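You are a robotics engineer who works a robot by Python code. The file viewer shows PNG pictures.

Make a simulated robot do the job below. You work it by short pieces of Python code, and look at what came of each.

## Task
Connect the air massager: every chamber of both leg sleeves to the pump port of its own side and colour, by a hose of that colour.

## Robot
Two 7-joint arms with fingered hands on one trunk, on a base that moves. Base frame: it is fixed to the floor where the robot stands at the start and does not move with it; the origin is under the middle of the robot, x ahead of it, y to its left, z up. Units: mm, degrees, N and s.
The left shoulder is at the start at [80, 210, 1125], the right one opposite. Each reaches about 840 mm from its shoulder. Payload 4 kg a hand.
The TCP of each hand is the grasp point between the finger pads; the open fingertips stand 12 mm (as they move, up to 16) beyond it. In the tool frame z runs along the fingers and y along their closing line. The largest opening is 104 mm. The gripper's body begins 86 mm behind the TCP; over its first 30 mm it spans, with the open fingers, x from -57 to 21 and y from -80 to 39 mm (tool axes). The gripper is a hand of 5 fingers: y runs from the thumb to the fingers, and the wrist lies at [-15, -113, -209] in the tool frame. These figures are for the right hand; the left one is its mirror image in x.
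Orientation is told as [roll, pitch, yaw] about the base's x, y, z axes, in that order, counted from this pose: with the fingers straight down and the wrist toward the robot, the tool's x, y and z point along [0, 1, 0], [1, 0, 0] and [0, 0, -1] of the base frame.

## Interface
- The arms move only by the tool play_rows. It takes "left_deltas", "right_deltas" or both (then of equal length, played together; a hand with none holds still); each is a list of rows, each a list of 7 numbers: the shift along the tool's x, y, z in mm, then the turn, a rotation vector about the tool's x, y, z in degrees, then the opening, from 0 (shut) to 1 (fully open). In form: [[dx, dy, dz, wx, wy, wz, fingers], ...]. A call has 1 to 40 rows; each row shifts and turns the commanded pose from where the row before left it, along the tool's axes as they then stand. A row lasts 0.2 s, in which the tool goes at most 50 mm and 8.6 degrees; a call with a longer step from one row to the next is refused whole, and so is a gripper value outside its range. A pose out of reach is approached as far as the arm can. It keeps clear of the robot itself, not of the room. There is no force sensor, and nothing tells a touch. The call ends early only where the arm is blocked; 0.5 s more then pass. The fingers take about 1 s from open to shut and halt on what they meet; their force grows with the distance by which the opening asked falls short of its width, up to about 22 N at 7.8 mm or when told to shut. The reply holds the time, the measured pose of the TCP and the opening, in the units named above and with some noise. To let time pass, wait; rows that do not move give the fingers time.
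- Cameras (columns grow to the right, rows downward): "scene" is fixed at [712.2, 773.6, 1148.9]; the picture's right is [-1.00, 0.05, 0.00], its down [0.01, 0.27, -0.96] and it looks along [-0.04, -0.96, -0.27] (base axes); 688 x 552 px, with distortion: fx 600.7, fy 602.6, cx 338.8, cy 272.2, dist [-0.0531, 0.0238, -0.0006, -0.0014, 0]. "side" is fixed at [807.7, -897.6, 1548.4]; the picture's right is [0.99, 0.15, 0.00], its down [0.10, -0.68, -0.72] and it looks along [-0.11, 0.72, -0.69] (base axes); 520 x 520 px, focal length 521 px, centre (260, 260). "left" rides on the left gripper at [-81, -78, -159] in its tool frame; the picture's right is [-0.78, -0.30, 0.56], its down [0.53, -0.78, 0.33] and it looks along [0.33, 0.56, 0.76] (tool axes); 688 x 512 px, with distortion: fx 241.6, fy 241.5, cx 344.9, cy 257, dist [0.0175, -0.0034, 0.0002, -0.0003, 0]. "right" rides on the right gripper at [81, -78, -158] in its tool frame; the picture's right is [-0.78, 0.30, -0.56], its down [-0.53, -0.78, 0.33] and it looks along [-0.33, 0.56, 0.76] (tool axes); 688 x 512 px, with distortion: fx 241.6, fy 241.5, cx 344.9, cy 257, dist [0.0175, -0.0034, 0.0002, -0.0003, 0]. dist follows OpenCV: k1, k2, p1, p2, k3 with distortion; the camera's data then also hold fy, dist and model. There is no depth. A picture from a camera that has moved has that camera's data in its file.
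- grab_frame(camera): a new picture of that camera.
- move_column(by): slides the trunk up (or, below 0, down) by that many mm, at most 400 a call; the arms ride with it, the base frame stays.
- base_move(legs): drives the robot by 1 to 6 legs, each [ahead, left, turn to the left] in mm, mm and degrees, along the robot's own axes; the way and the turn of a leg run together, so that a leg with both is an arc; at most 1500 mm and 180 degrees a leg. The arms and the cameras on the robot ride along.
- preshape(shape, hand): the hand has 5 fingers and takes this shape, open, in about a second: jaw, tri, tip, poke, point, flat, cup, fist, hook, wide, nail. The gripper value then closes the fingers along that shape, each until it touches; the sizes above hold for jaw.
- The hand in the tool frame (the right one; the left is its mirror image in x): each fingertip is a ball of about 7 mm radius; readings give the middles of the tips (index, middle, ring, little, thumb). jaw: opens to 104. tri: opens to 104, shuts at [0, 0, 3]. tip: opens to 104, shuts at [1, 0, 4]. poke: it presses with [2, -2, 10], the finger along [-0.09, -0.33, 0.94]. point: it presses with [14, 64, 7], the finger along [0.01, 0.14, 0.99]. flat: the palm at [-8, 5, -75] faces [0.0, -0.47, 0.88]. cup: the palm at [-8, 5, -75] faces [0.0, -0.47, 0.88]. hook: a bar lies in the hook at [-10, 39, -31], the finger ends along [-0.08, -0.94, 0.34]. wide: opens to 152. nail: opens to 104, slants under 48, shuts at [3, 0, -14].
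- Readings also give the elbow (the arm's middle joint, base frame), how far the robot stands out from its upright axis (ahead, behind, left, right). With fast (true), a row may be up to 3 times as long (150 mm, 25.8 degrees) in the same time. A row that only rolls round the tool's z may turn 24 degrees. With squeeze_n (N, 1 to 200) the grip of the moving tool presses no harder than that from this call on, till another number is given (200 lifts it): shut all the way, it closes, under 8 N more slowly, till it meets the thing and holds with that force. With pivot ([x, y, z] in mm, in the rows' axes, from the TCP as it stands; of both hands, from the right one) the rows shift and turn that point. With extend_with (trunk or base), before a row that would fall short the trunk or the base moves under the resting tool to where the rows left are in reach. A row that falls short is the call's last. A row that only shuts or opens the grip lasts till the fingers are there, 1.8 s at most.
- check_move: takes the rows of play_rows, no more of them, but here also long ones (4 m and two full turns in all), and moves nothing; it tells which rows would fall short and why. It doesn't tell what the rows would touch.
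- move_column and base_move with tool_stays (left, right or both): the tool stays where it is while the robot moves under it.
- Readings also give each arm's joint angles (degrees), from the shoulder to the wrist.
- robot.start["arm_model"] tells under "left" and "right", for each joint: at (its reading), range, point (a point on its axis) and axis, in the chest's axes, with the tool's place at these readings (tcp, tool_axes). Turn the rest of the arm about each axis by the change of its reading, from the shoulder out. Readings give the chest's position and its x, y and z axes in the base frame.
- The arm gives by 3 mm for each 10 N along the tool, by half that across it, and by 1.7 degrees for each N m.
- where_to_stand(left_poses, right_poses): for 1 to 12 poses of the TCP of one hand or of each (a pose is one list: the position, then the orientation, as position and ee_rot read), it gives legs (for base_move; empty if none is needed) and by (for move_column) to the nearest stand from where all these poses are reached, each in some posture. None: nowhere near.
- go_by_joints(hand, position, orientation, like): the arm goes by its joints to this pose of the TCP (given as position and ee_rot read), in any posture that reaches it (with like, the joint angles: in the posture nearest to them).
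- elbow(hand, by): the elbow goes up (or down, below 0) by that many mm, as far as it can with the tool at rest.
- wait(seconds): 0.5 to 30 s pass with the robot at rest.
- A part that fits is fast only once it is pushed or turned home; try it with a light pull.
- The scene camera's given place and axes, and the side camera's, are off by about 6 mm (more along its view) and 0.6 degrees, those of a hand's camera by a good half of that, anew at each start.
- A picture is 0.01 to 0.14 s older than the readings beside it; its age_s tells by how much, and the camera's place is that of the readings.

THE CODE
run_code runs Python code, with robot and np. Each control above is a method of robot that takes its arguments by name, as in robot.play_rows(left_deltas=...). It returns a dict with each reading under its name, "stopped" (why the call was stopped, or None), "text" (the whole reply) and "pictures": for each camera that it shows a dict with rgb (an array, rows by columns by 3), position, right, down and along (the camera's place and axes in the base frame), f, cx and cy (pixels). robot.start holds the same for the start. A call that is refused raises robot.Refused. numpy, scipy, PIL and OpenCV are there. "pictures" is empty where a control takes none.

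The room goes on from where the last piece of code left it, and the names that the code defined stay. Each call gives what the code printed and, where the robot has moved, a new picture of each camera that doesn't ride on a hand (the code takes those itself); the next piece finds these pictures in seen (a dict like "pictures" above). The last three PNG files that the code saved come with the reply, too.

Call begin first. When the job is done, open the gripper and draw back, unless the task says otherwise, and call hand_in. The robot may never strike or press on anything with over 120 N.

Request:
begin()

```text
The code runs in /workdir/runs/start0.
time: 0.0
left_position: [473.6, 81.3, 1125.1]
left_ee_rot: [0.1, 0.0, 0.0]
left_width: 104.0
left_shape: jaw
left_fingertips: [[-6.3, 58.3, 3.5], [10.4, 58.8, 3.8], [27.8, 59.9, -0.3], [42.6, 56.6, -19.0], [1.0, -59.2, 2.4]]
left_joint angles: [-52.6, 85.6, 33.6, 97.8, -65.7, -115.4, -25.6]
left_elbow: [250.0, -29.2, 1086.5]
right_position: [497.5, -321.2, 1146.7]
right_ee_rot: [0.1, 0.1, 0.0]
right_width: 103.8
right_shape: jaw
right_fingertips: [[6.4, 58.3, 3.1], [-10.0, 59.3, 4.1], [-28.0, 59.4, 0.2], [-42.8, 57.2, -19.4], [0.2, -58.7, 1.8]]
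right_joint angles: [49.2, 88.4, -31.2, 89.0, 62.0, -115.4, 19.9]
right_elbow: [269.6, -445.4, 1099.7]
trunk travel left (down, up): [-500.0, 340.0]
robot x, y, heading: [0.7, 2.9, -0.1]
stands out: [574.0, 270.0, 299.0, 518.0]
chest position: [2.7, -1.1, 1125.0]
chest axes: [[1.0, 0.0, -0.0026], [0.0, 1.0, 0.0015], [0.0026, -0.0015, 1.0]]
at 0 s; pictures: scene, side
```

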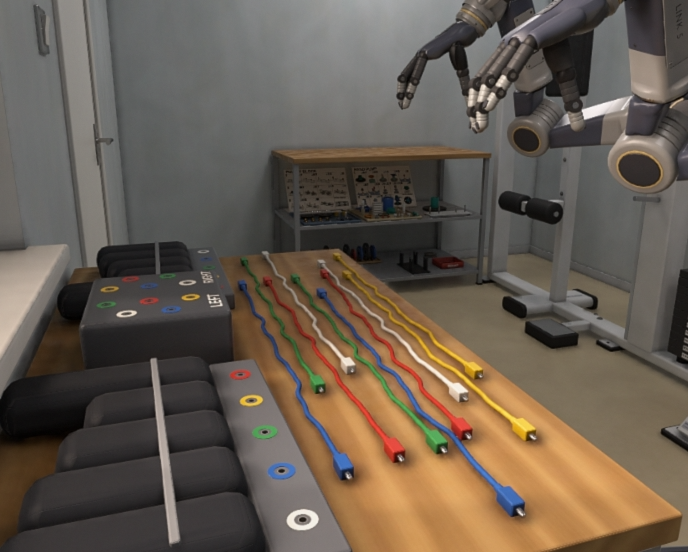

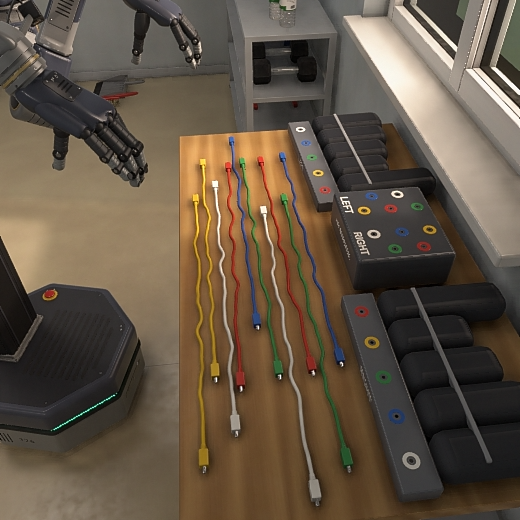

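```python
import cv2, os, json
from PIL import Image
print(robot.start.keys())
print(robot.start['arm_model'])
for k,v in robot.start['pictures'].items():
    print(k,{a:b for a,b in v.items() if a!='rgb'})
def save(name,rgb,scale=1,crop=None):
    im=rgb
    if crop is not None:
        x0,y0,x1,y1=crop; im=im[y0:y1,x0:x1]
    if scale!=1: im=cv2.resize(im,None,fx=scale,fy=scale,interpolation=cv2.INTER_CUBIC)
    Image.fromarray(np.ascontiguousarray(im)).save(name)
r=robot.grab_frame(camera='left'); L=r['pictures']['left']
print({a:b for a,b in L.items() if a!='rgb'})
r=robot.grab_frame(camera='right'); R=r['pictures']['right']
print(r.keys())
save('l.png',L['rgb'],1.5); save('r.png',R['rgb'],1.5)
save('side.png',robot.start['pictures']['side']['rgb'],3,(160,100,520,520))
```

```text
dict_keys(['stopped', 'text', 'time', 'left_position', 'left_ee_rot', 'left_width', 'left_shape', 'left_fingertips', 'left_joint angles', 'left_elbow', 'right_position', 'right_ee_rot', 'right_width', 'right_shape', 'right_fingertips', 'right_joint angles', 'right_elbow', 'trunk travel left (down, up)', 'robot x, y, heading', 'stands out', 'chest position', 'chest axes', 'pictures', 'arm_model'])
{'left': {'at': [-52.56, 85.59, 33.61, 97.83, -65.66, -115.39, -25.61], 'range': [[-107.0, 107.0], [-66.0, 124.0], [-147.0, 147.0], [2.0, 147.0], [-164.0, 164.0], [-115.0, 115.0], [-172.0, 172.0]], 'point': [[76.9, 211.7, 70.0], [77.1, 211.6, 0.0], [131.6, 140.4, -6.7], [249.4, -31.6, -38.9], [273.5, 20.9, 40.3], [352.9, 100.9, 210.4], [395.2, 100.8, 154.7]], 'axis': [[-0.0026, 0.0015, 1.0], [-0.794, -0.6079, -0.0012], [-0.6063, 0.7917, 0.0742], [-0.6368, -0.5393, 0.551], [-0.3892, -0.392, -0.8336], [0.344, -0.9013, 0.2633], [-0.6051, 0.0017, 0.7962]], 'slides': [False, False, False, False, False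, False, False], 'tcp': [467.2, 85.5, 1.7], 'tool_axes': [[0.0003, 1.0, -0.0019], [1.0, -0.0002, 0.0041], [0.0041, -0.0019, -1.0]]}, 'right': {'at': [49.16, 88.42, -31.22, 89.01, 62.03, -115.41, 19.93], 'range': [[-107.0, 107.0], [-66.0, 124.0], [-147.0, 147.0], [2.0, 147.0], [-164.0, 164.0], [-115.0, 115.0], [-172.0, 172.0]], 'point': [[76.9, -208.3, 70.6], [77.1, -208.4, 0.6], [135.9, -276.4, -1.6], [265.1, -441.7, -23.9], [292.1, -396.8, 58.9], [377.1, -333.7, 233.3], [419.4, -333.8, 177.6]], 'axis': [[0.0026, -0.0015, -1.0], [-0.7565, -0.6539, -0.001], [0.6538, -0.7563, -0.0247], [-0.639, -0.5693, 0.5172], [0.4164, 0.3093, 0.8549], [0.2714, -0.9398, 0.2078], [0.6051, -0.0013, -0.7962]], 'slides': [False, False, False, False, False, False, False], 'tcp': [491.4, -319.0, 24.6], 'tool_axes': [[0.0, 1.0, -0.0016], [1.0, 0.0, 0.0041], [0.0041, -0.0016, -1.0]]}}
scene {'position': array([ 712.2,  773.6, 1148.9]), 'right': array([-0.9989,  0.0461,  0.    ]), 'down': array([ 0.0127,  0.2739, -0.9617]), 'along': array([-0.0444, -0.9606, -0.2742]), 'f': 600.7, 'cx': 338.8, 'cy': 272.2, 'fy': 602.6, 'dist': array([-0.0531,  0.0238, -0.0006, -0.0014,  0.    ]), 'model': 'radial', 'age_s': 0.037}
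right {'position': array([ 419.1, -241.6, 1303.9]), 'right': array([ 0.2965, -0.7766,  0.5558]), 'down': array([-0.7768, -0.5347, -0.3327]), 'along': array([ 0.5556, -0.3331, -0.7618]), 'f': 241.6, 'cx': 344.9, 'cy': 257.0, 'fy': 241.5, 'dist': array([ 0.0175, -0.0034,  0.0002, -0.0003,  0.    ]), 'model': 'radial', 'age_s': 0.036}
left {'position': array([3.9600e+02, 7.0000e-01, 1.2825e+03]), 'right': array([-0.2948, -0.7761, -0.5575]), 'down': array([-0.7773,  0.5341, -0.3325]), 'along': array([ 0.5558,  0.3354, -0.7606]), 'f': 241.6, 'cx': 344.9, 'cy': 257.0, 'fy': 241.5, 'dist': array([ 0.0175, -0.0034,  0.0002, -0.0003,  0.    ]), 'model': 'radial', 'age_s': 0.044}
side {'position': array([ 807.7, -897.6, 1548.4]), 'right': array([0.9891, 0.1473, 0.    ]), 'down': array([ 0.1015, -0.6817, -0.7245]), 'along': array([-0.1067,  0.7166, -0.6892]), 'f': 521.0, 'cx': 260.0, 'cy': 260.0, 'age_s': 0.038}
{'position': array([3.9600e+02, 7.0000e-01, 1.2825e+03]), 'right': array([-0.2948, -0.7761, -0.5575]), 'down': array([-0.7773,  0.5341, -0.3325]), 'along': array([ 0.5558,  0.3354, -0.7606]), 'f': 241.6, 'cx': 344.9, 'cy': 257.0, 'fy': 241.5, 'dist': array([ 0.0175, -0.0034,  0.0002, -0.0003,  0.    ]), 'model': 'radial', 'age_s': 0.044}
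dict_keys(['stopped', 'text', 'taken', 'pictures'])
at 0 s; pictures: l.png, r.png, side.png
```

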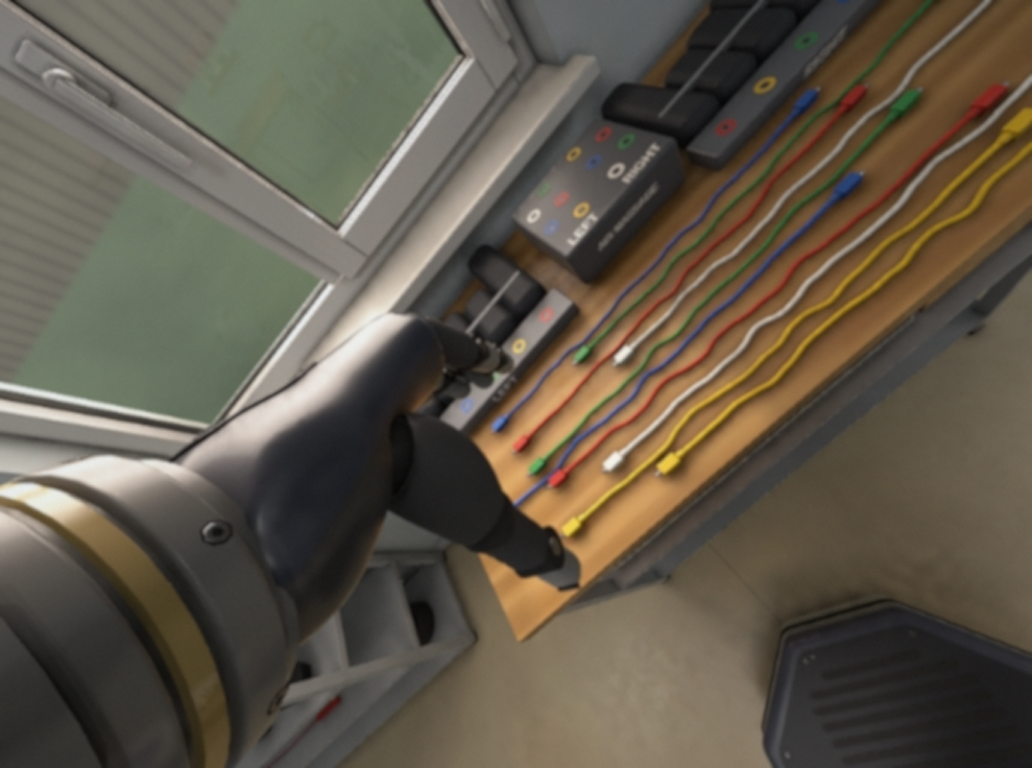

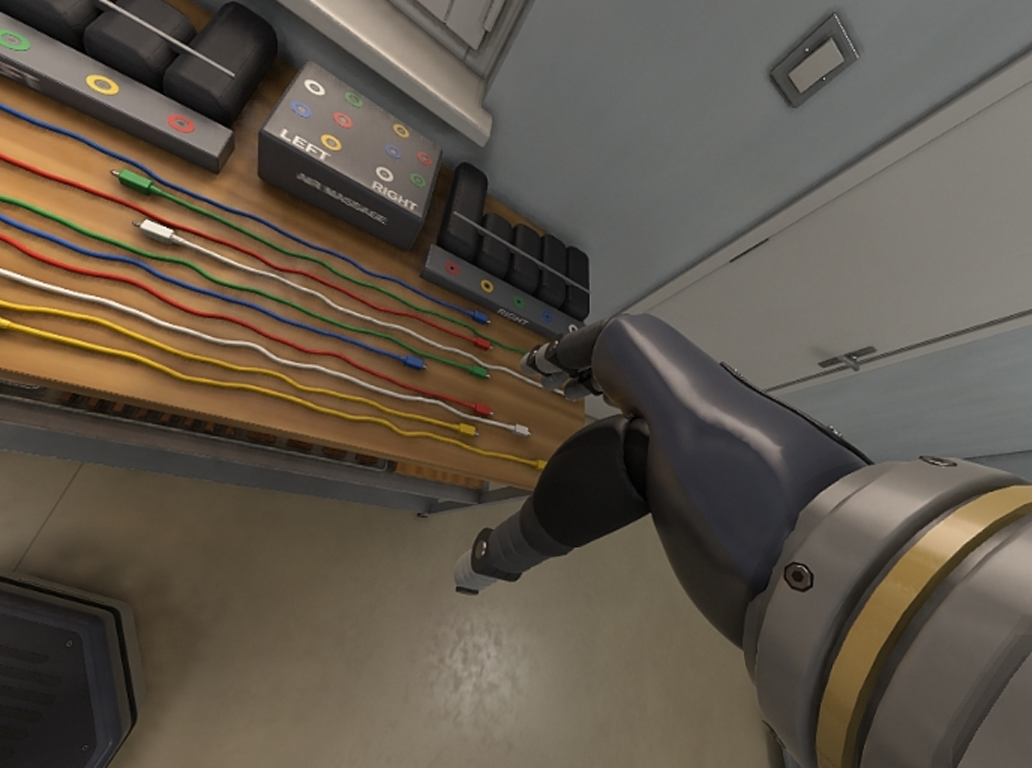

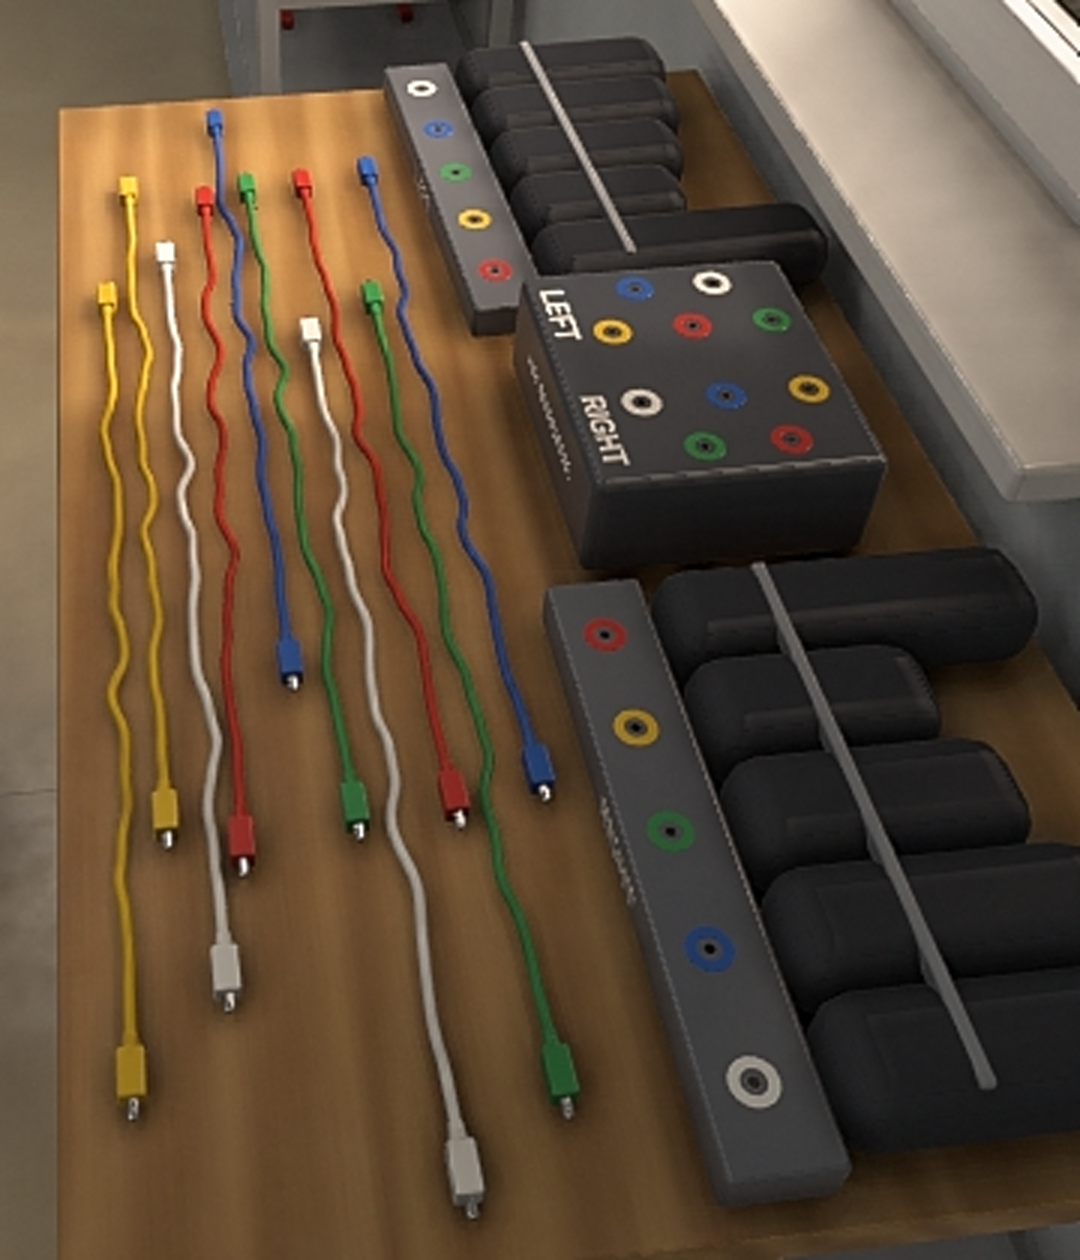

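```python
S0=robot.start['pictures']['scene']; D0=robot.start['pictures']['side']
save('a.png',S0['rgb'],4,(290,340,560,540))
save('b.png',S0['rgb'],4,(70,230,380,400))
save('c.png',S0['rgb'],4,(180,350,380,552))
```

```text
at 0 s; pictures: a.png, b.png, c.png
```

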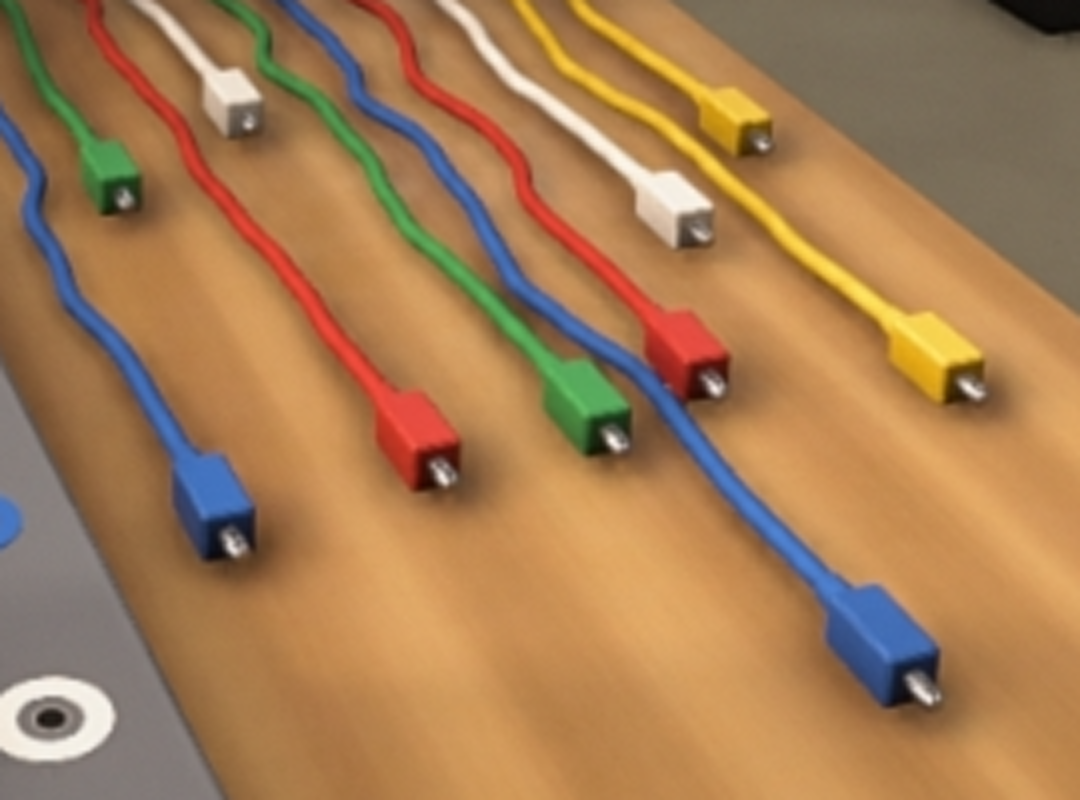

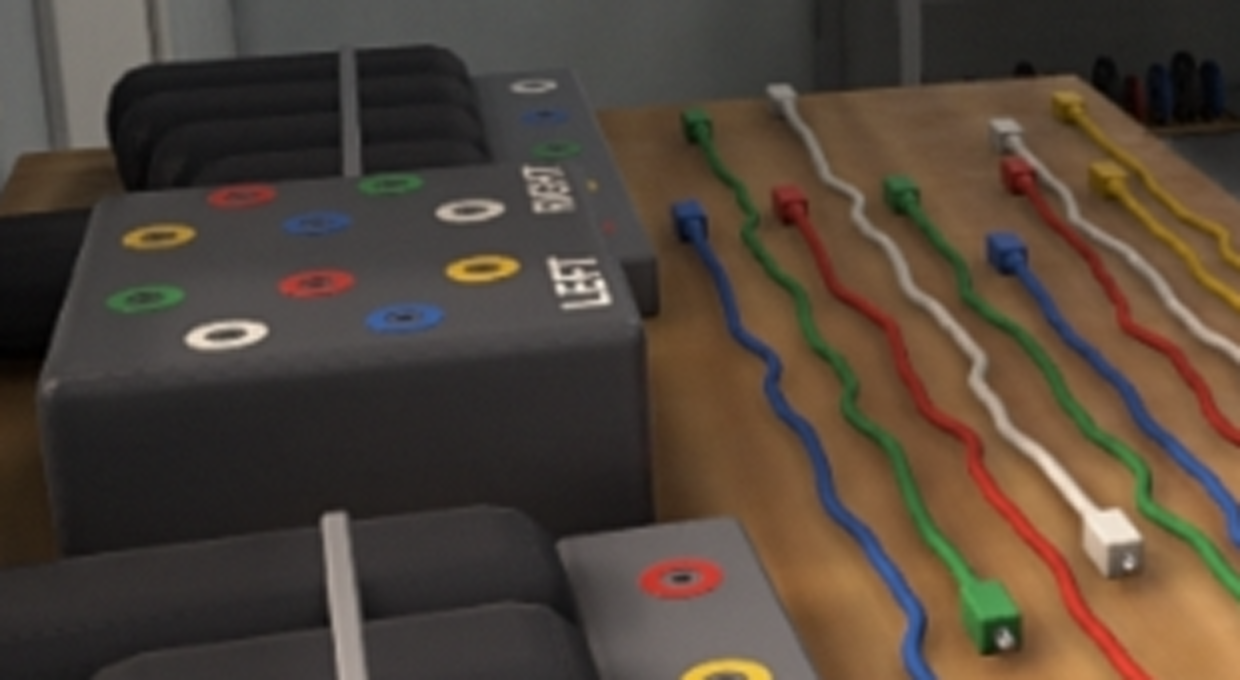

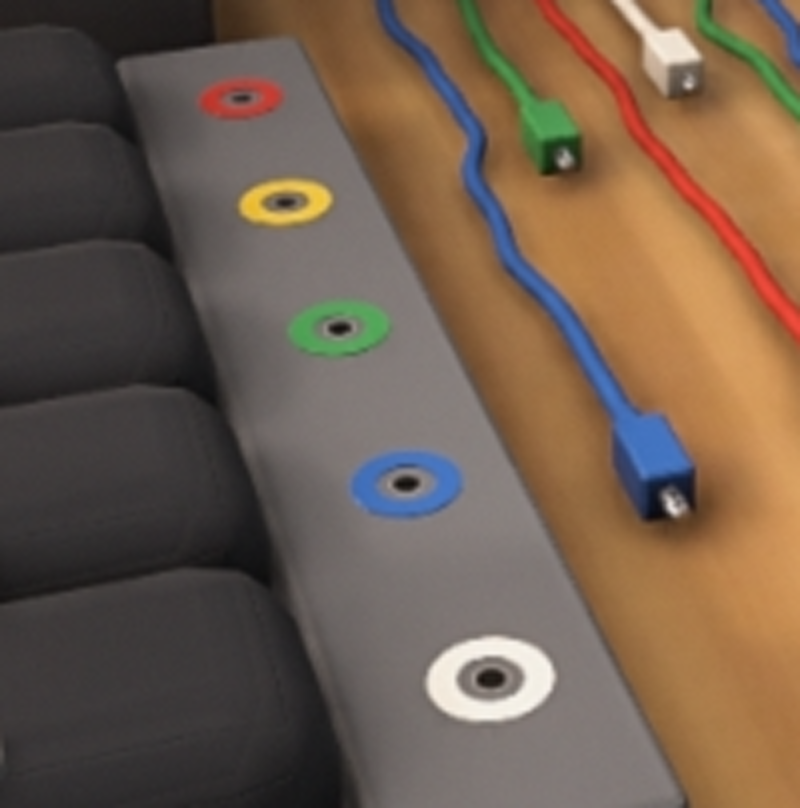

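```python
from scipy.spatial.transform import Rotation as Rot
from scipy.optimize import least_squares
np.set_printoptions(precision=1,suppress=True,linewidth=160)
def camK(c):
    return np.array([[c['f'],0,c['cx']],[0,c.get('fy',c['f']),c['cy']],[0,0,1.]]), np.array(c.get('dist',np.zeros(5)),float)
def camR(c):
    M=np.array([c['right'],c['down'],c['along']],float)
    u,s,vt=np.linalg.svd(M); return u@vt
def proj(c,P):
    P=np.atleast_2d(np.array(P,float))
    K,d=camK(c); X=(P-c['position'])@camR(c).T
    x=X[:,0]/X[:,2]; y=X[:,1]/X[:,2]; r2=x*x+y*y
    k=1+d[0]*r2+d[1]*r2**2+d[4]*r2**3
    xd=x*k+2*d[2]*x*y+d[3]*(r2+2*x*x); yd=y*k+d[2]*(r2+2*y*y)+2*d[3]*x*y
    return np.stack([K[0,0]*xd+K[0,2],K[1,1]*yd+K[1,2]],1)
def ray(c,uv):
    K,d=camK(c)
    p=cv2.undistortPoints(np.array(uv,float).reshape(-1,1,2),K,d).reshape(-1,2)
    v=np.c_[p,np.ones(len(p))]@camR(c)
    v/=np.linalg.norm(v,axis=1)[:,None]
    return v
def onz(c,uv,z):
    v=ray(c,uv); t=(z-c['position'][2])/v[:,2]
    return np.squeeze(c['position']+v*t[:,None])
def tri(obs):
    A=np.zeros((3,3));b=np.zeros(3)
    for c,uv in obs:
        v=ray(c,uv)[0]; M=np.eye(3)-np.outer(v,v); A+=M; b+=M@c['position']
    P=np.linalg.solve(A,b)
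    return P,[np.round(proj(c,P)[0]-uv,1) for c,uv in obs]
def fromcrop(p,scale,o=(0,0)):
    return ((np.array(p,float)+0.5)/scale-0.5+np.array(o[:2]))
sd=lambda x,y: fromcrop((x,y),3,(160,100))
sa=lambda x,y: fromcrop((x,y),4,(290,340))
sb=lambda x,y: fromcrop((x,y),4,(70,230))
sc=lambda x,y: fromcrop((x,y),4,(180,350))
h=lambda x,y: fromcrop((x,y),1.5)
L0,R0=L,R
obs0={
'SLw':[(D0,sd(421,88)),(S0,sc(490,678))],
'SLb':[(D0,sd(438,129)),(S0,sc(406,483)),(L0,h(466,406))],
'SLg':[(D0,sd(456,172)),(S0,sc(339,327)),(R0,h(12,40))],
'SLy':[(D0,sd(474,218)),(S0,sc(285,202)),(L0,h(518,346)),(R0,h(102,85))],
'SLr':[(D0,sd(494,270)),(S0,sc(241,98)),(L0,h(546,315)),(R0,h(181,123))],
'PLb':[(D0,sd(635,288)),(S0,sb(405,317)),(L0,h(552,226)),(R0,h(301,109))],
'PLw':[(D0,sd(712,282)),(S0,sb(227,334)),(L0,h(533,216)),(R0,h(314,87))],
'PLy':[(D0,sd(612,331)),(S0,sb(482,268)),(L0,h(581,210)),(R0,h(331,143))],
'PLr':[(D0,sd(692,325)),(S0,sb(316,283)),(L0,h(562,199)),(R0,h(343,120))],
'PLg':[(D0,sd(771,319)),(S0,sb(146,298)),(L0,h(544,189)),(R0,h(354,98))],
'PRw':[(D0,sd(641,401)),(S0,sb(470,210)),(L0,h(616,171)),(R0,h(384,174))],
'PRb':[(D0,sd(726,395)),(S0,sb(315,223)),(L0,h(594,162)),(R0,h(393,152))],
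'PRy':[(D0,sd(808,388)),(S0,sb(158,236)),(L0,h(573,154)),(R0,h(401,130))],
'PRg':[(D0,sd(705,446)),(S0,sb(391,184)),(L0,h(626,142)),(R0,h(417,180))],
'PRr':[(D0,sd(791,439)),(S0,sb(242,195)),(L0,h(603,134)),(R0,h(424,158))],
'SRr':[(D0,sd(604,634)),(L0,h(725,127)),(R0,h(452,268))],
'SRy':[(D0,sd(635,727)),(L0,h(765,85)),(R0,h(487,286))],
'SRg':[(D0,sd(670,831)),(S0,sb(556,149)),(L0,h(806,41)),(R0,h(518,302))],
'SRb':[(D0,sd(709,948)),(S0,sb(545,116)),(R0,h(547,316))],
'SRw':[(D0,sd(753,1081)),(S0,sb(533,86))],
}
port0={}
for k,o in obs0.items():
    P,e=tri(o); port0[k]=P; print(k,P,e)
tips={'b1L':[(S0,sa(238,548)),(L0,h(493,431))],
'y1R':[(D0,sd(133,1115)),(S0,sb(1060,100))],
'b1R':[(D0,sd(545,797)),(L0,h(821,88)),(R0,h(491,321))],
'r1R':[(D0,sd(461,824)),(L0,h(870,83)),(R0,h(494,348))],
'b2R':[(D0,sd(294,688)),(L0,h(869,171)),(R0,h(429,367))],
'g1L':[(S0,sa(126,200)),(L0,h(573,364)),(R0,h(111,172))],
'w1L':[(S0,sa(250,122)),(L0,h(614,363)),(R0,h(133,223))]}
for k,o in tips.items():
    print(k,*tri(o))
```

```text
SLw [725.4 372.9 832.1] [array([-1. , -0.1]), array([-3.5,  0.3])]
SLb [747.3 304.9 833.1] [array([-0.8, -0.4]), array([-5.6, -1.6]), array([0.7, 1.2])]
SLg [765.  238.8 831. ] [array([-2. ,  0.2]), array([-3.,  1.]), array([ 1. , -1.1])]
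SLy [786.  171.3 832.8] [array([-1.5, -0.1]), array([-3.9, -1. ]), array([1.1, 2. ]), array([ 2. , -1.9])]
SLr [806.  104.2 832.6] [array([-1.6, -0.4]), array([-4. , -0.9]), array([0.9, 1.7]), array([ 1.5, -0.8])]
PLb [903.7  18.6 887.9] [array([-2.6, -0.1]), array([-3.8, -1.2]), array([0.3, 2. ]), array([ 2.4, -0.2])]
PLw [957.6  34.4 887.8] [array([-2.6, -0.3]), array([-4.1, -0.8]), array([0.7, 1.6]), array([ 2.1, -0.4])]
PLy [888.3 -31.5 887.4] [array([-2.5, -0.4]), array([-3.8, -0.6]), array([0.8, 1.6]), array([ 1.6, -0.6])]
PLr [942.2 -18.  887.5] [array([-2.6, -0.1]), array([-3.7, -0.9]), array([0.3, 1.5]), array([ 1.8, -0.2])]
PLg [996.1  -3.9 888.3] [array([-2.6, -0.2]), array([-4. , -1.3]), array([0.2, 1.5]), array([1.9, 0.5])]
PRw [ 906.9 -102.4  887.3] [array([-2.9, -0.6]), array([-3.9, -0.6]), array([0.6, 1.5]), array([ 1.4, -0.1])]
PRb [961.3 -88.9 887. ] [array([-3.1, -0.2]), array([-3.7, -0.5]), array([0.3, 1.4]), array([ 1.7, -0.2])]
PRy [1014.9  -74.1  887.9] [array([-2.9, -0.5]), array([-4.1, -0.9]), array([0.6, 1.5]), array([1.7, 0.2])]
PRg [ 945.6 -139.4  886.9] [array([-3.4, -0.8]), array([-4.2, -0.3]), array([0.5, 1.3]), array([1.6, 0.2])]
PRr [ 999.6 -125.5  887.7] [array([-3.3, -0.8]), array([-4.2, -0.6]), array([0.5, 1.7]), array([1.9, 0.3])]
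SRr [ 896.9 -255.6  829.8] [array([-0.3, -0.3]), array([-0.1,  1.6]), array([ 1.2, -0.4])]
SRy [ 914.8 -323.7  829.3] [array([-0.5, -0.2]), array([-0.7,  1.6]), array([ 1.1, -0.2])]
SRg [ 927.3 -390.6  831.4] [array([-4., -2.]), array([-4.5, -0.2]), array([0.8, 1.2]), array([1.1, 0.7])]
SRb [ 944.7 -458.   830.7] [array([-4.8, -2.2]), array([-4.6,  0. ]), array([0.7, 1.4])]
SRw [ 961.5 -530.6  831. ] [array([-5.7,  0.5]), array([-3.6, -0.8])]
b1L [685.  282.1 810.5] [array([-5.7, -3. ]), array([0.5, 2.3])]
y1R [ 668.5 -576.   804.5] [array([-6.1, -1.3]), array([-3.8,  0.7])]
b1R [ 867.2 -364.3  808.2] [array([-0.6, -0.2]), array([-1.7,  0.6]), array([0.6, 0.6])]
r1R [ 820.9 -390.2  808.1] [array([-0.9,  0.2]), array([-1.4,  0.7]), array([0.5, 0. ])]
b2R [ 713.6 -308.   807.4] [array([-1.1,  0.3]), array([-2.3, -0.1]), array([0.3, 0.5])]
g1L [705.8 106.  811.8] [array([-2.3, -1.7]), array([1.2, 2.5]), array([ 1.1, -1.5])]
w1L [665.3  52.4 812.6] [array([-3. , -2.2]), array([1.4, 3.4]), array([ 1.4, -1.5])]
at 0 s; pictures: none, as the robot has not moved
```

```python
R0m=np.array([[0,1,0],[1,0,0],[0,0,-1.]]).T
def rpy2R(rpy): return Rot.from_euler('xyz',rpy,degrees=True).as_matrix()@R0m
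def R2rpy(Rm): return Rot.from_matrix(Rm@R0m.T).as_euler('xyz',degrees=True)
ST={}
def upd(r):
    for k,v in r.items():
        if k not in('pictures',): ST[k]=v
    if r.get('stopped'): print('STOPPED:',r['stopped'])
    return r
upd(robot.start)
def pose(hd): return np.array(ST[hd+'_position'],float), rpy2R(ST[hd+'_ee_rot'])
def grab(c): return robot.grab_frame(camera=c)['pictures'][c]
r=upd(robot.preshape(shape='tip',hand='left')); print(r['text'])
r=upd(robot.preshape(shape='tri',hand='right')); print(r['right_fingertips'])
for w in (0.3,0.14):
    r=upd(robot.play_rows(left_deltas=[[0,0,0,0,0,0,w]],right_deltas=[[0,0,0,0,0,0,w]]))
    print(w,r['left_width'],r['left_fingertips'],r['right_width'],r['right_fingertips'])
print(r['text'])
a=grab('scene');b=grab('side')
save('a.png',a['rgb'],3,(370,0,688,200)); save('b.png',b['rgb'],3,(0,0,230,220))
l=grab('left'); rr=grab('right')
save('c.png',np.hstack([l['rgb'],rr['rgb']]))
```

```text
time: 0.9
left_position: [473.8, 81.1, 1124.7]
left_ee_rot: [0.1, 0.0, 0.0]
left_width: 103.2
left_shape: tip
left_fingertips: [[-1.5, 57.7, 3.0], [8.9, -4.1, -41.7], [24.5, -7.8, -52.4], [36.4, -7.9, -54.8], [1.0, -59.2, 2.4]]
left_joint angles: [-52.6, 85.5, 33.6, 97.8, -65.7, -115.4, -25.6]
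left_elbow: [250.0, -29.2, 1086.5]
right_position: [497.7, -321.3, 1146.8]
right_ee_rot: [0.1, 0.1, 0.0]
right_width: 103.8
right_shape: jaw
right_fingertips: [[6.4, 58.3, 3.1], [-10.0, 59.3, 4.1], [-28.0, 59.4, 0.2], [-42.8, 57.2, -19.4], [0.2, -58.7, 1.8]]
right_joint angles: [49.1, 88.5, -31.2, 88.9, 62.0, -115.4, 19.9]
right_elbow: [269.6, -445.4, 1099.7]
trunk travel left (down, up): [-500.0, 340.0]
robot x, y, heading: [0.7, 2.9, -0.1]
stands out: [574.0, 270.0, 299.0, 518.0]
chest position: [2.7, -1.2, 1125.0]
chest axes: [[1.0, 0.0, -0.0026], [0.0, 1.0, 0.0015], [0.0026, -0.0015, 1.0]]
[[8.7, 57.4, 3.2], [-8.3, 59.3, 3.7], [-25.5, -7.5, -52.0], [-37.1, -8.3, -56.1], [0.2, -58.7, 1.8]]
0.3 31.8 [[-0.3, 23.0, 4.5], [8.8, -3.6, -47.0], [25.7, -6.4, -56.3], [37.3, -8.7, -62.7], [-0.3, -24.1, 3.6]] 32.4 [[9.0, 22.0, 3.1], [-9.1, 23.0, 3.7], [-25.1, -6.7, -55.0], [-36.8, -7.8, -62.3], [0.1, -24.8, 3.6]]
0.14 13.5 [[-0.2, 12.3, 4.0], [8.8, -3.6, -47.0], [25.7, -6.4, -56.3], [36.8, -7.8, -62.0], [0.2, -15.3, 2.9]] 15.5 [[8.6, 14.5, 3.5], [-9.3, 13.9, 4.3], [-25.1, -6.7, -55.0], [-36.7, -8.1, -62.2], [0.2, -14.0, 1.8]]
time: 5.8
left_position: [472.1, 83.3, 1124.6]
left_ee_rot: [0.1, 0.0, 0.0]
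left_width: 13.5
left_shape: tip
left_fingertips: [[-0.2, 12.3, 4.0], [8.8, -3.6, -47.0], [25.7, -6.4, -56.3], [36.8, -7.8, -62.0], [0.2, -15.3, 2.9]]
left_joint angles: [-52.5, 85.7, 33.4, 98.0, -65.8, -115.7, -25.9]
left_elbow: [255.2, -33.1, 1085.0]
right_position: [495.2, -321.2, 1146.6]
right_ee_rot: [0.1, 0.1, 0.0]
right_width: 15.5
right_shape: tri
right_fingertips: [[8.6, 14.5, 3.5], [-9.3, 13.9, 4.3], [-25.1, -6.7, -55.0], [-36.7, -8.1, -62.2], [0.2, -14.0, 1.8]]
right_joint angles: [49.1, 88.6, -31.0, 89.1, 62.2, -115.7, 20.1]
right_elbow: [269.6, -445.4, 1099.7]
left joints allow a turn about the tool's z of: [30.0, -80.0]
right joints allow a turn about the tool's z of: [30.0, -80.0]
trunk travel left (down, up): [-500.0, 340.0]
robot x, y, heading: [0.7, 2.9, -0.1]
stands out: [550.0, 270.0, 299.0, 518.0]
chest position: [2.7, -1.1, 1125.0]
chest axes: [[1.0, 0.0, -0.0026], [0.0, 1.0, 0.0015], [0.0026, -0.0015, 1.0]]
at 6 s; pictures: scene, side, a.png, b.png, c.png
```

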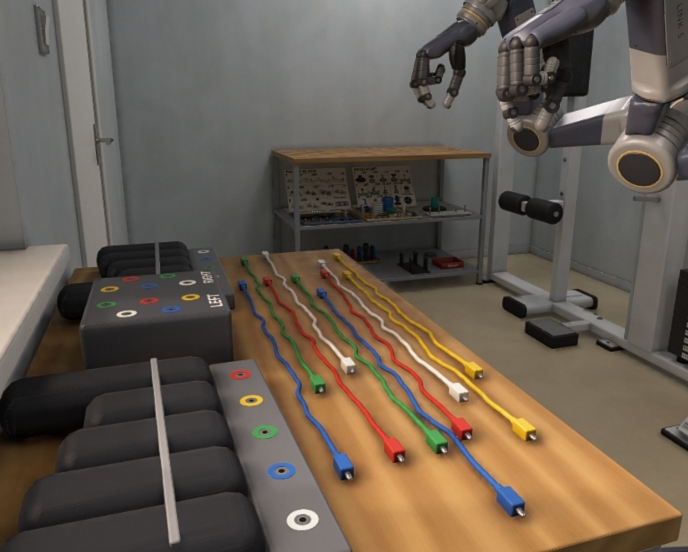

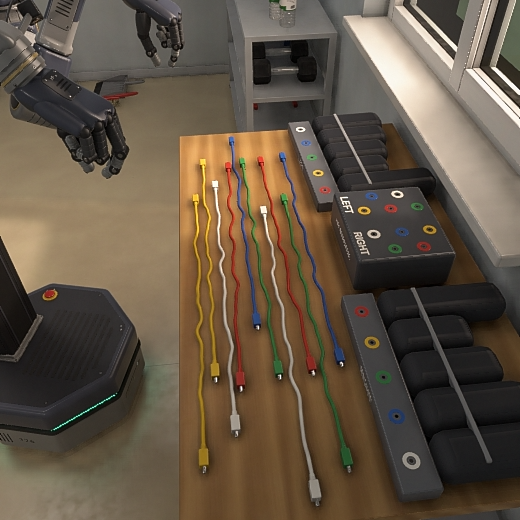

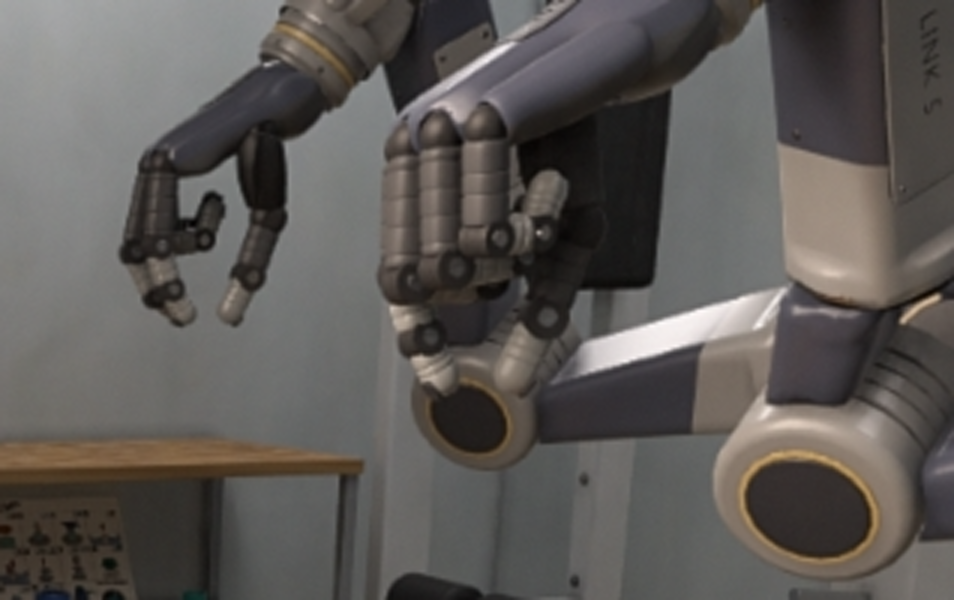

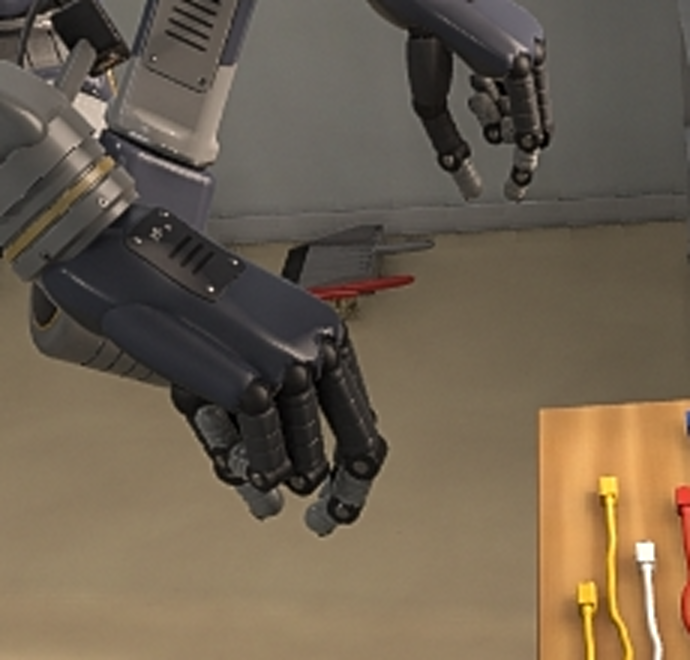

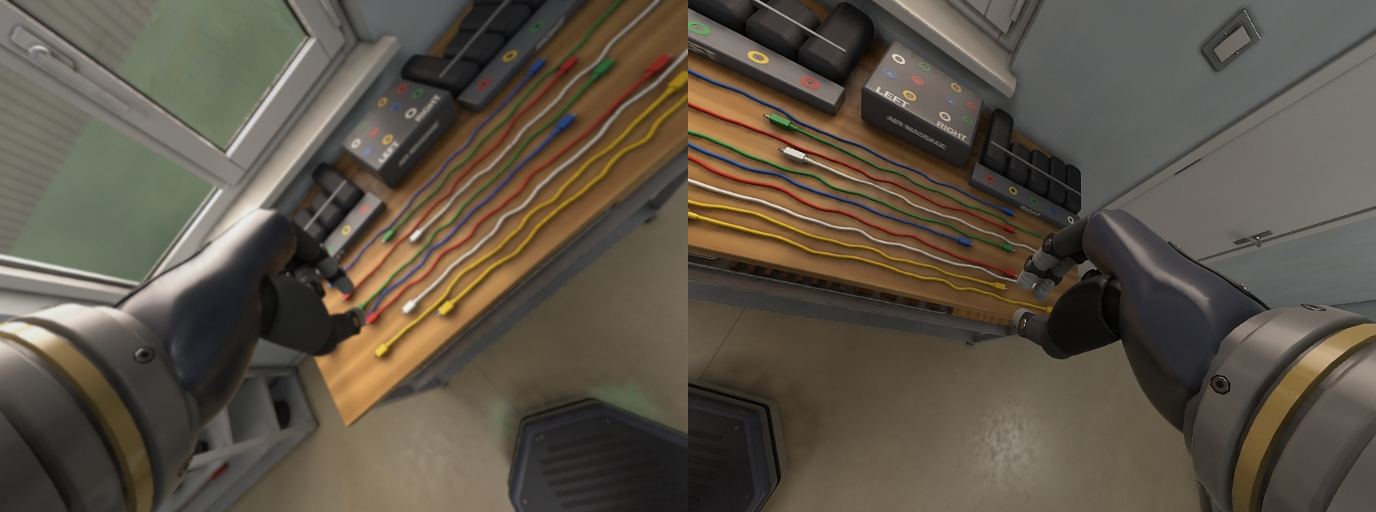

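```python
AM=robot.start['arm_model']
def rodr(ax,th):
    ax=np.array(ax,float); ax/=np.linalg.norm(ax)
    K=np.array([[0,-ax[2],ax[1]],[ax[2],0,-ax[0]],[-ax[1],ax[0],0]])
    return np.eye(3)+np.sin(th)*K+(1-np.cos(th))*K@K
def fk(hd,q,jac=False):
    m=AM[hd]; Rm=np.eye(3); t=np.zeros(3); pts=[];axs=[]
    for i in range(7):
        p=np.array(m['point'][i]); a=np.array(m['axis'][i])
        pts.append(Rm@p+t); axs.append(Rm@a)
        Ri=rodr(a,np.radians(q[i]-m['at'][i]))
        t=t+Rm@(p-Ri@p); Rm=Rm@Ri
    P=Rm@np.array(m['tcp'])+t
    T=np.array(m['tool_axes']).T; u,s,vt=np.linalg.svd(T); T=u@vt
    if jac: return P,Rm@T,np.array(pts),np.array(axs)
    return P,Rm@T
def ik(hd,P,Rt,q0,iters=60,center=0.05):
    rg=np.array(AM[hd]['range']); q=np.array(q0,float); mid=rg.mean(1); half=(rg[:,1]-rg[:,0])/2
    for it in range(iters):
        p,Rm,pts,axs=fk(hd,q,True)
        e=np.r_[P-p,200*Rot.from_matrix(Rt@Rm.T).as_rotvec()]
        J=np.vstack([np.cross(axs,p-pts).T,200*axs.T])
        Ji=J.T@np.linalg.inv(J@J.T+100*np.eye(6))
        dq=Ji@e
        u=(q-mid)/half
        if it<iters-10: dq+=(np.eye(7)-Ji@J)@(-center*4*u**5)
        dq*=min(1,0.3/np.abs(dq).max())
        q=np.clip(q+np.degrees(dq),rg[:,0],rg[:,1])
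    p,Rm,pts,axs=fk(hd,q,True)
    err=np.linalg.norm(P-p)+np.degrees(Rot.from_matrix(Rt@Rm.T).magnitude())
    return q,err,np.minimum(q-rg[:,0],rg[:,1]-q).min(),pts[3]
# table frame
ks=['SLw','SLb','SLg','SLy','SLr']
d=port0['SLw']-port0['SLr']; print(np.degrees(np.arctan2(-d[0],d[1])))
d=port0['SRr']-port0['SRw']; print(np.degrees(np.arctan2(-d[0],d[1])))
for p in [sd(60,108),sd(57,1250),sd(697,70),sd(975,530)]: print(onz(D0,p,800))
print(onz(S0,(681,514),800),onz(S0,(340,250),800))
print(onz(L0,h(520,640),800),onz(L0,h(1030,235),800))
print(onz(R0,h(0,378),800),onz(R0,h(540,490),800))
```

```text
16.698891462865003
13.216397423573822
[396.9 344.  800. ]
[ 656.6 -641.2  800. ]
[983.6 502.8 800. ]
[1147.2 -100.   800. ]
[387.9 345.7 800. ] [ 643.8 -644.7  800. ]
[402.1 340.8 800. ] [ 556.4 -330.1  800. ]
[471.1   9.6 800. ] [ 633.8 -568.9  800. ]
at 6 s; pictures: none, as the robot has not moved
```

```python
TH=np.radians(14.7); TO=np.array([951,-53,0.])
TR=np.array([[np.cos(TH),-np.sin(TH),0],[np.sin(TH),np.cos(TH),0],[0,0,1]])
def T2B(p): return TO+np.array(p,float)@TR.T
def B2T(p): return (np.array(p,float)-TO)@TR
def Rz(d): return rodr([0,0,1],np.radians(d))
def Rx(d): return rodr([1,0,0],np.radians(d))
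def Ry(d): return rodr([0,1,0],np.radians(d))
SG={'right':1,'left':-1}
# yaw: direction of tool y.  tilt>0: index side down
def Rtool(hd,yaw,tilt): return Rz(yaw)@Rx(-SG[hd]*tilt)@R0m
print(Rtool('right',0,45), Rtool('left',0,45))
def best(hd,P,Rt):
    res=[]
    for q0 in ([0,60,0,60,0,0,0],AM[hd]['at'],[20*SG[hd],90,-60*SG[hd],70,60*SG[hd],-60,0],[20*SG[hd],90,-60*SG[hd],70,-60*SG[hd],60,0]):
        q,e,m,el=ik(hd,P,Rt,q0,40)
        res.append((e>1.5,-m if e<=1.5 else e,q,el))
    res.sort(key=lambda a:a[:2]); return res[0]
import time; t0=time.time()
xr=-770
for zc in (1125,1250):
  print('chest',zc)
  for nm,p in (('PRy',(56,-37,903)),('PLg',(56,37,903)),('PLw',(29,82,903)),('SRr',(-104,-185,848)),('SRw',(-104,-465,848))):
    out=[]
    for yaw in (-90,-70,-50,-30,-10,10):
        b=best('right',np.array(p)-np.array([xr,0,zc]),Rtool('right',yaw,-45))
        out.append('x%d'%b[1] if b[0] else '%d'%-b[1])
    print(nm,out)
  for p in ((-165,-260),(-195,-440),(-380,-450),(-380,-200)):
    b=best('right',np.array([p[0]-xr,p[1],808-zc]),Rtool('right',0,45)); print(p,b)
print(time.time()-t0)
```

```text
[[ 0.   1.   0. ]
 [ 0.7  0.  -0.7]
 [-0.7  0.  -0.7]] [[ 0.   1.   0. ]
 [ 0.7  0.   0.7]
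 [ 0.7  0.  -0.7]]
chest 1125
PRy ['x143', 'x13', '19', '17', 'x32', 'x246']
PLg ['x290', 'x135', 'x9', 'x24', 'x28', 'x233']
PLw ['x274', 'x159', 'x29', '12', 'x11', 'x155']
SRr ['30', '42', '62', '65', '63', '40']
SRw ['52', '67', '57', '37', 'x68', 'x299']
(-165, -260) (np.False_, np.float64(-43.820682745270844), array([-16.8,  32. ,   7.8,  74.8, -47.7, -71.2,  -6. ]), array([ 213.2, -165.1, -263.9]))
(-195, -440) (np.False_, np.float64(-53.01064068124302), array([ 21.7,  27.3, -11.2,  82. , -25.4, -62. , -23. ]), array([ 188.1, -256.9, -274.5]))
(-380, -450) (np.False_, np.float64(-29.200327782519324), array([ 33.7,  -4.3,  -5.8, 117.8, -14.8, -59.8, -43. ]), array([  41.4, -186.9, -297.1]))
(-380, -200) (np.False_, np.float64(-19.605078500676257), array([-31.7,   0.2,  -4.6, 113.9, -54.4, -95.4,   5.4]), array([  62.7, -220.1, -299.4]))
chest 1250
PRy ['x146', 'x44', 'x17', 'x126', 'x126', 'x293']
PLg ['x342', 'x80', 'x43', 'x136', 'x209', 'x296']
PLw ['x351', 'x122', 'x135', 'x43', 'x148', 'x287']
SRr ['37', '48', '65', '60', '44', '12']
SRw ['48', '49', '39', '7', 'x210', 'x381']
(-165, -260) (np.False_, np.float64(-54.41914594465114), array([-18.5,  28.1,  11.8,  56.4, -57.3, -55.6,  12.3]), array([ 194.2, -165.6, -272.9]))
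(-195, -440) (np.False_, np.float64(-62.09701264243792), array([ 19.4,  22.3,  -8.6,  64.1, -36.5, -42.4,  -8.3]), array([ 166.9, -243.3, -284.2]))
(-380, -450) (np.False_, np.float64(-48.77398470059124), array([ 34. , -10.9,  -5.2,  98.2, -22.1, -34.6, -33.1]), array([  13.4, -167.6, -290.4]))
(-380, -200) (np.False_, np.float64(-35.17138166537211), array([-29.6,  -6.5,  -6. ,  94.8, -55.8, -79.8,  25.9]), array([  32.1, -237.2, -295.2]))
10.625543117523193
at 6 s; pictures: none, as the robot has not moved
```

```python
save('a.png',D0['rgb'],4,(0,260,200,470))
for z in (100,150,200,250,300):
    print(z,onz(L0,[h(765,715),h(780,635),h(890,600)],z).round().tolist(), onz(R0,[h(130,605),h(145,700),h(20,572)],z).round().tolist(), onz(D0,[(135,325),(128,385),(50,428)],z).round().tolist())
im=R0['rgb'].astype(float); save('b.png',np.clip(im*2,0,255).astype(np.uint8),3,(0,230,400,400))
print(robot.where_to_stand(right_poses=[list(T2B((56,37,903)))+list(R2rpy(TR@Rtool('right',-40,-45)))]))
```

```text
100 [[118.0, 241.0, 100.0], [240.0, 123.0, 100.0], [245.0, -107.0, 100.0]] [[250.0, -113.0, 100.0], [117.0, -246.0, 100.0], [252.0, 75.0, 100.0]] [[192.0, 210.0, 100.0], [249.0, -32.0, 100.0], [66.0, -211.0, 100.0]]
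150 [[130.0, 231.0, 150.0], [247.0, 118.0, 150.0], [251.0, -103.0, 150.0]] [[257.0, -119.0, 150.0], [129.0, -246.0, 150.0], [259.0, 62.0, 150.0]] [[213.0, 172.0, 150.0], [268.0, -62.0, 150.0], [91.0, -235.0, 150.0]]
200 [[141.0, 221.0, 200.0], [253.0, 113.0, 200.0], [258.0, -98.0, 200.0]] [[264.0, -124.0, 200.0], [142.0, -245.0, 200.0], [266.0, 49.0, 200.0]] [[235.0, 134.0, 200.0], [288.0, -92.0, 200.0], [117.0, -258.0, 200.0]]
250 [[153.0, 211.0, 250.0], [260.0, 107.0, 250.0], [264.0, -94.0, 250.0]] [[271.0, -129.0, 250.0], [155.0, -245.0, 250.0], [273.0, 36.0, 250.0]] [[256.0, 95.0, 250.0], [307.0, -122.0, 250.0], [143.0, -282.0, 250.0]]
300 [[165.0, 200.0, 300.0], [267.0, 102.0, 300.0], [270.0, -89.0, 300.0]] [[278.0, -135.0, 300.0], [167.0, -245.0, 300.0], [280.0, 22.0, 300.0]] [[277.0, 57.0, 300.0], [326.0, -152.0, 300.0], [168.0, -306.0, 300.0]]
{'stopped': None, 'text': 'legs: [[225.0, -150.0, 0.0], [0.0, 0.0, 30.0]]\nby: 0.0', 'legs': [[225.0, -150.0, 0.0], [0.0, 0.0, 30.0]], 'by': 0.0, 'pictures': {}}
at 6 s; pictures: scene, side, a.png, b.png
```

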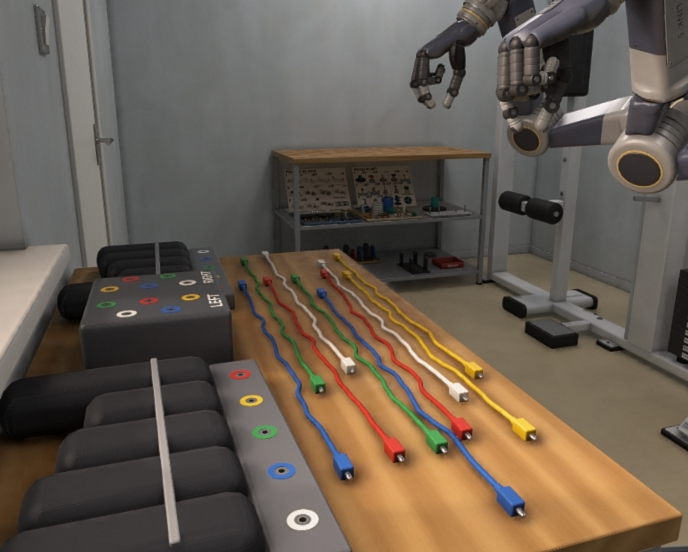

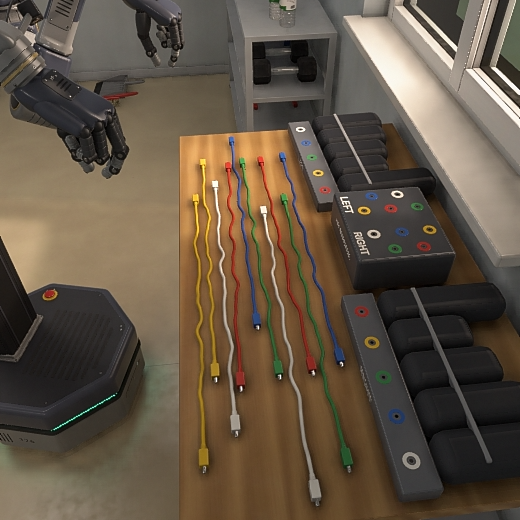

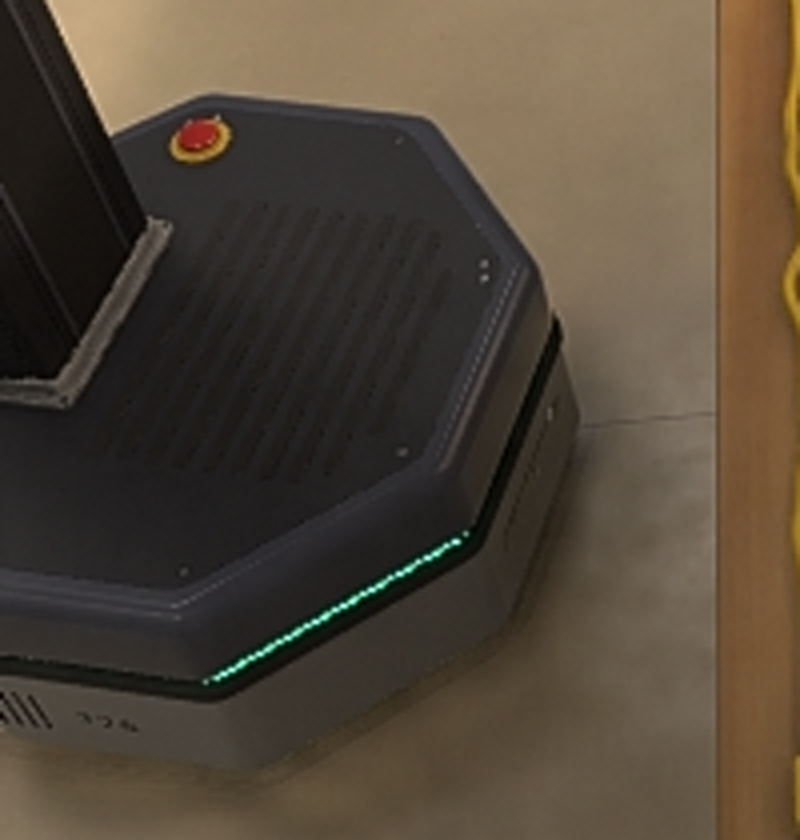

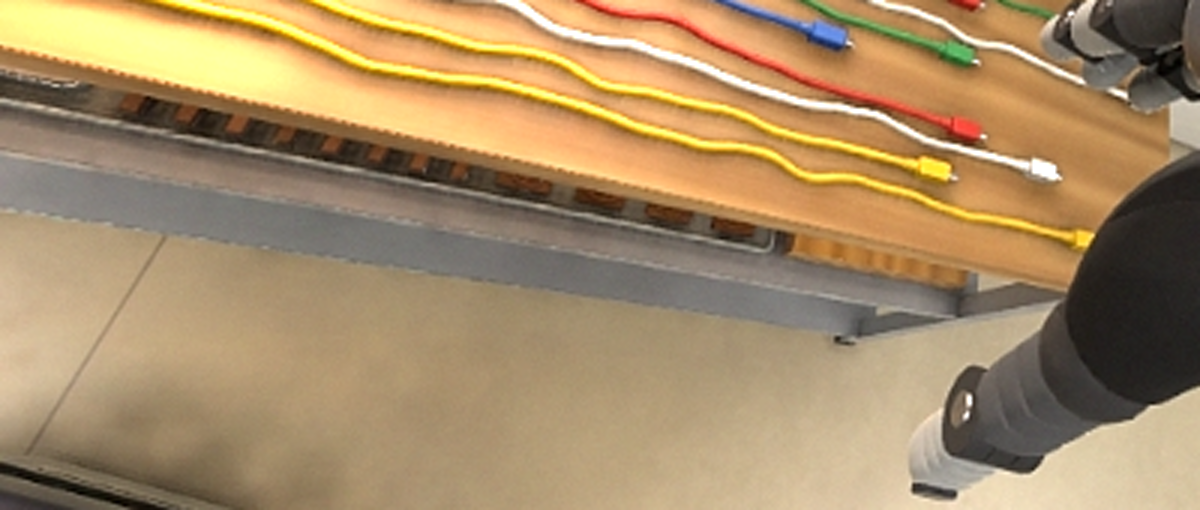

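```python
r=upd(robot.base_move(legs=[[0,0,14.8],[0,-295,0],[140,0,0]])); print(r['text'])
xyh=r['robot x, y, heading']; print(B2T((xyh[0],xyh[1],0)))
l=grab('left'); rr=grab('right')
save('c.png',np.hstack([l['rgb'],rr['rgb']]))
```

```text
time: 10.6
left_position: [648.5, -40.8, 1126.4]
left_ee_rot: [0.2, 0.2, 14.9]
left_width: 14.0
left_shape: tip
left_fingertips: [[-0.2, 12.3, 4.0], [8.8, -3.6, -47.0], [25.7, -6.4, -56.3], [36.8, -7.8, -62.0], [0.2, -15.3, 2.9]]
left_joint angles: [-52.5, 85.7, 33.4, 98.0, -65.9, -115.7, -25.9]
left_elbow: [465.2, -210.5, 1086.0]
right_position: [775.7, -426.5, 1147.1]
right_ee_rot: [0.2, 0.1, 14.9]
right_width: 13.7
right_shape: tri
right_fingertips: [[8.6, 14.5, 3.5], [-8.4, 15.2, 4.1], [-25.1, -6.7, -55.0], [-36.7, -8.1, -62.2], [0.0, -15.0, 2.2]]
right_joint angles: [49.1, 88.6, -31.0, 89.1, 62.2, -115.7, 20.2]
right_elbow: [587.2, -602.2, 1101.7]
trunk travel left (down, up): [-500.0, 340.0]
robot x, y, heading: [214.3, -239.7, 14.8]
stands out: [550.0, 270.0, 299.0, 518.0]
chest position: [217.3, -243.6, 1125.6]
chest axes: [[0.9663, 0.2575, -0.0024], [-0.2575, 0.9663, 0.0015], [0.0028, -0.0009, 1.0]]
[-760.     6.4    0. ]
at 11 s; pictures: scene, side, c.png
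```

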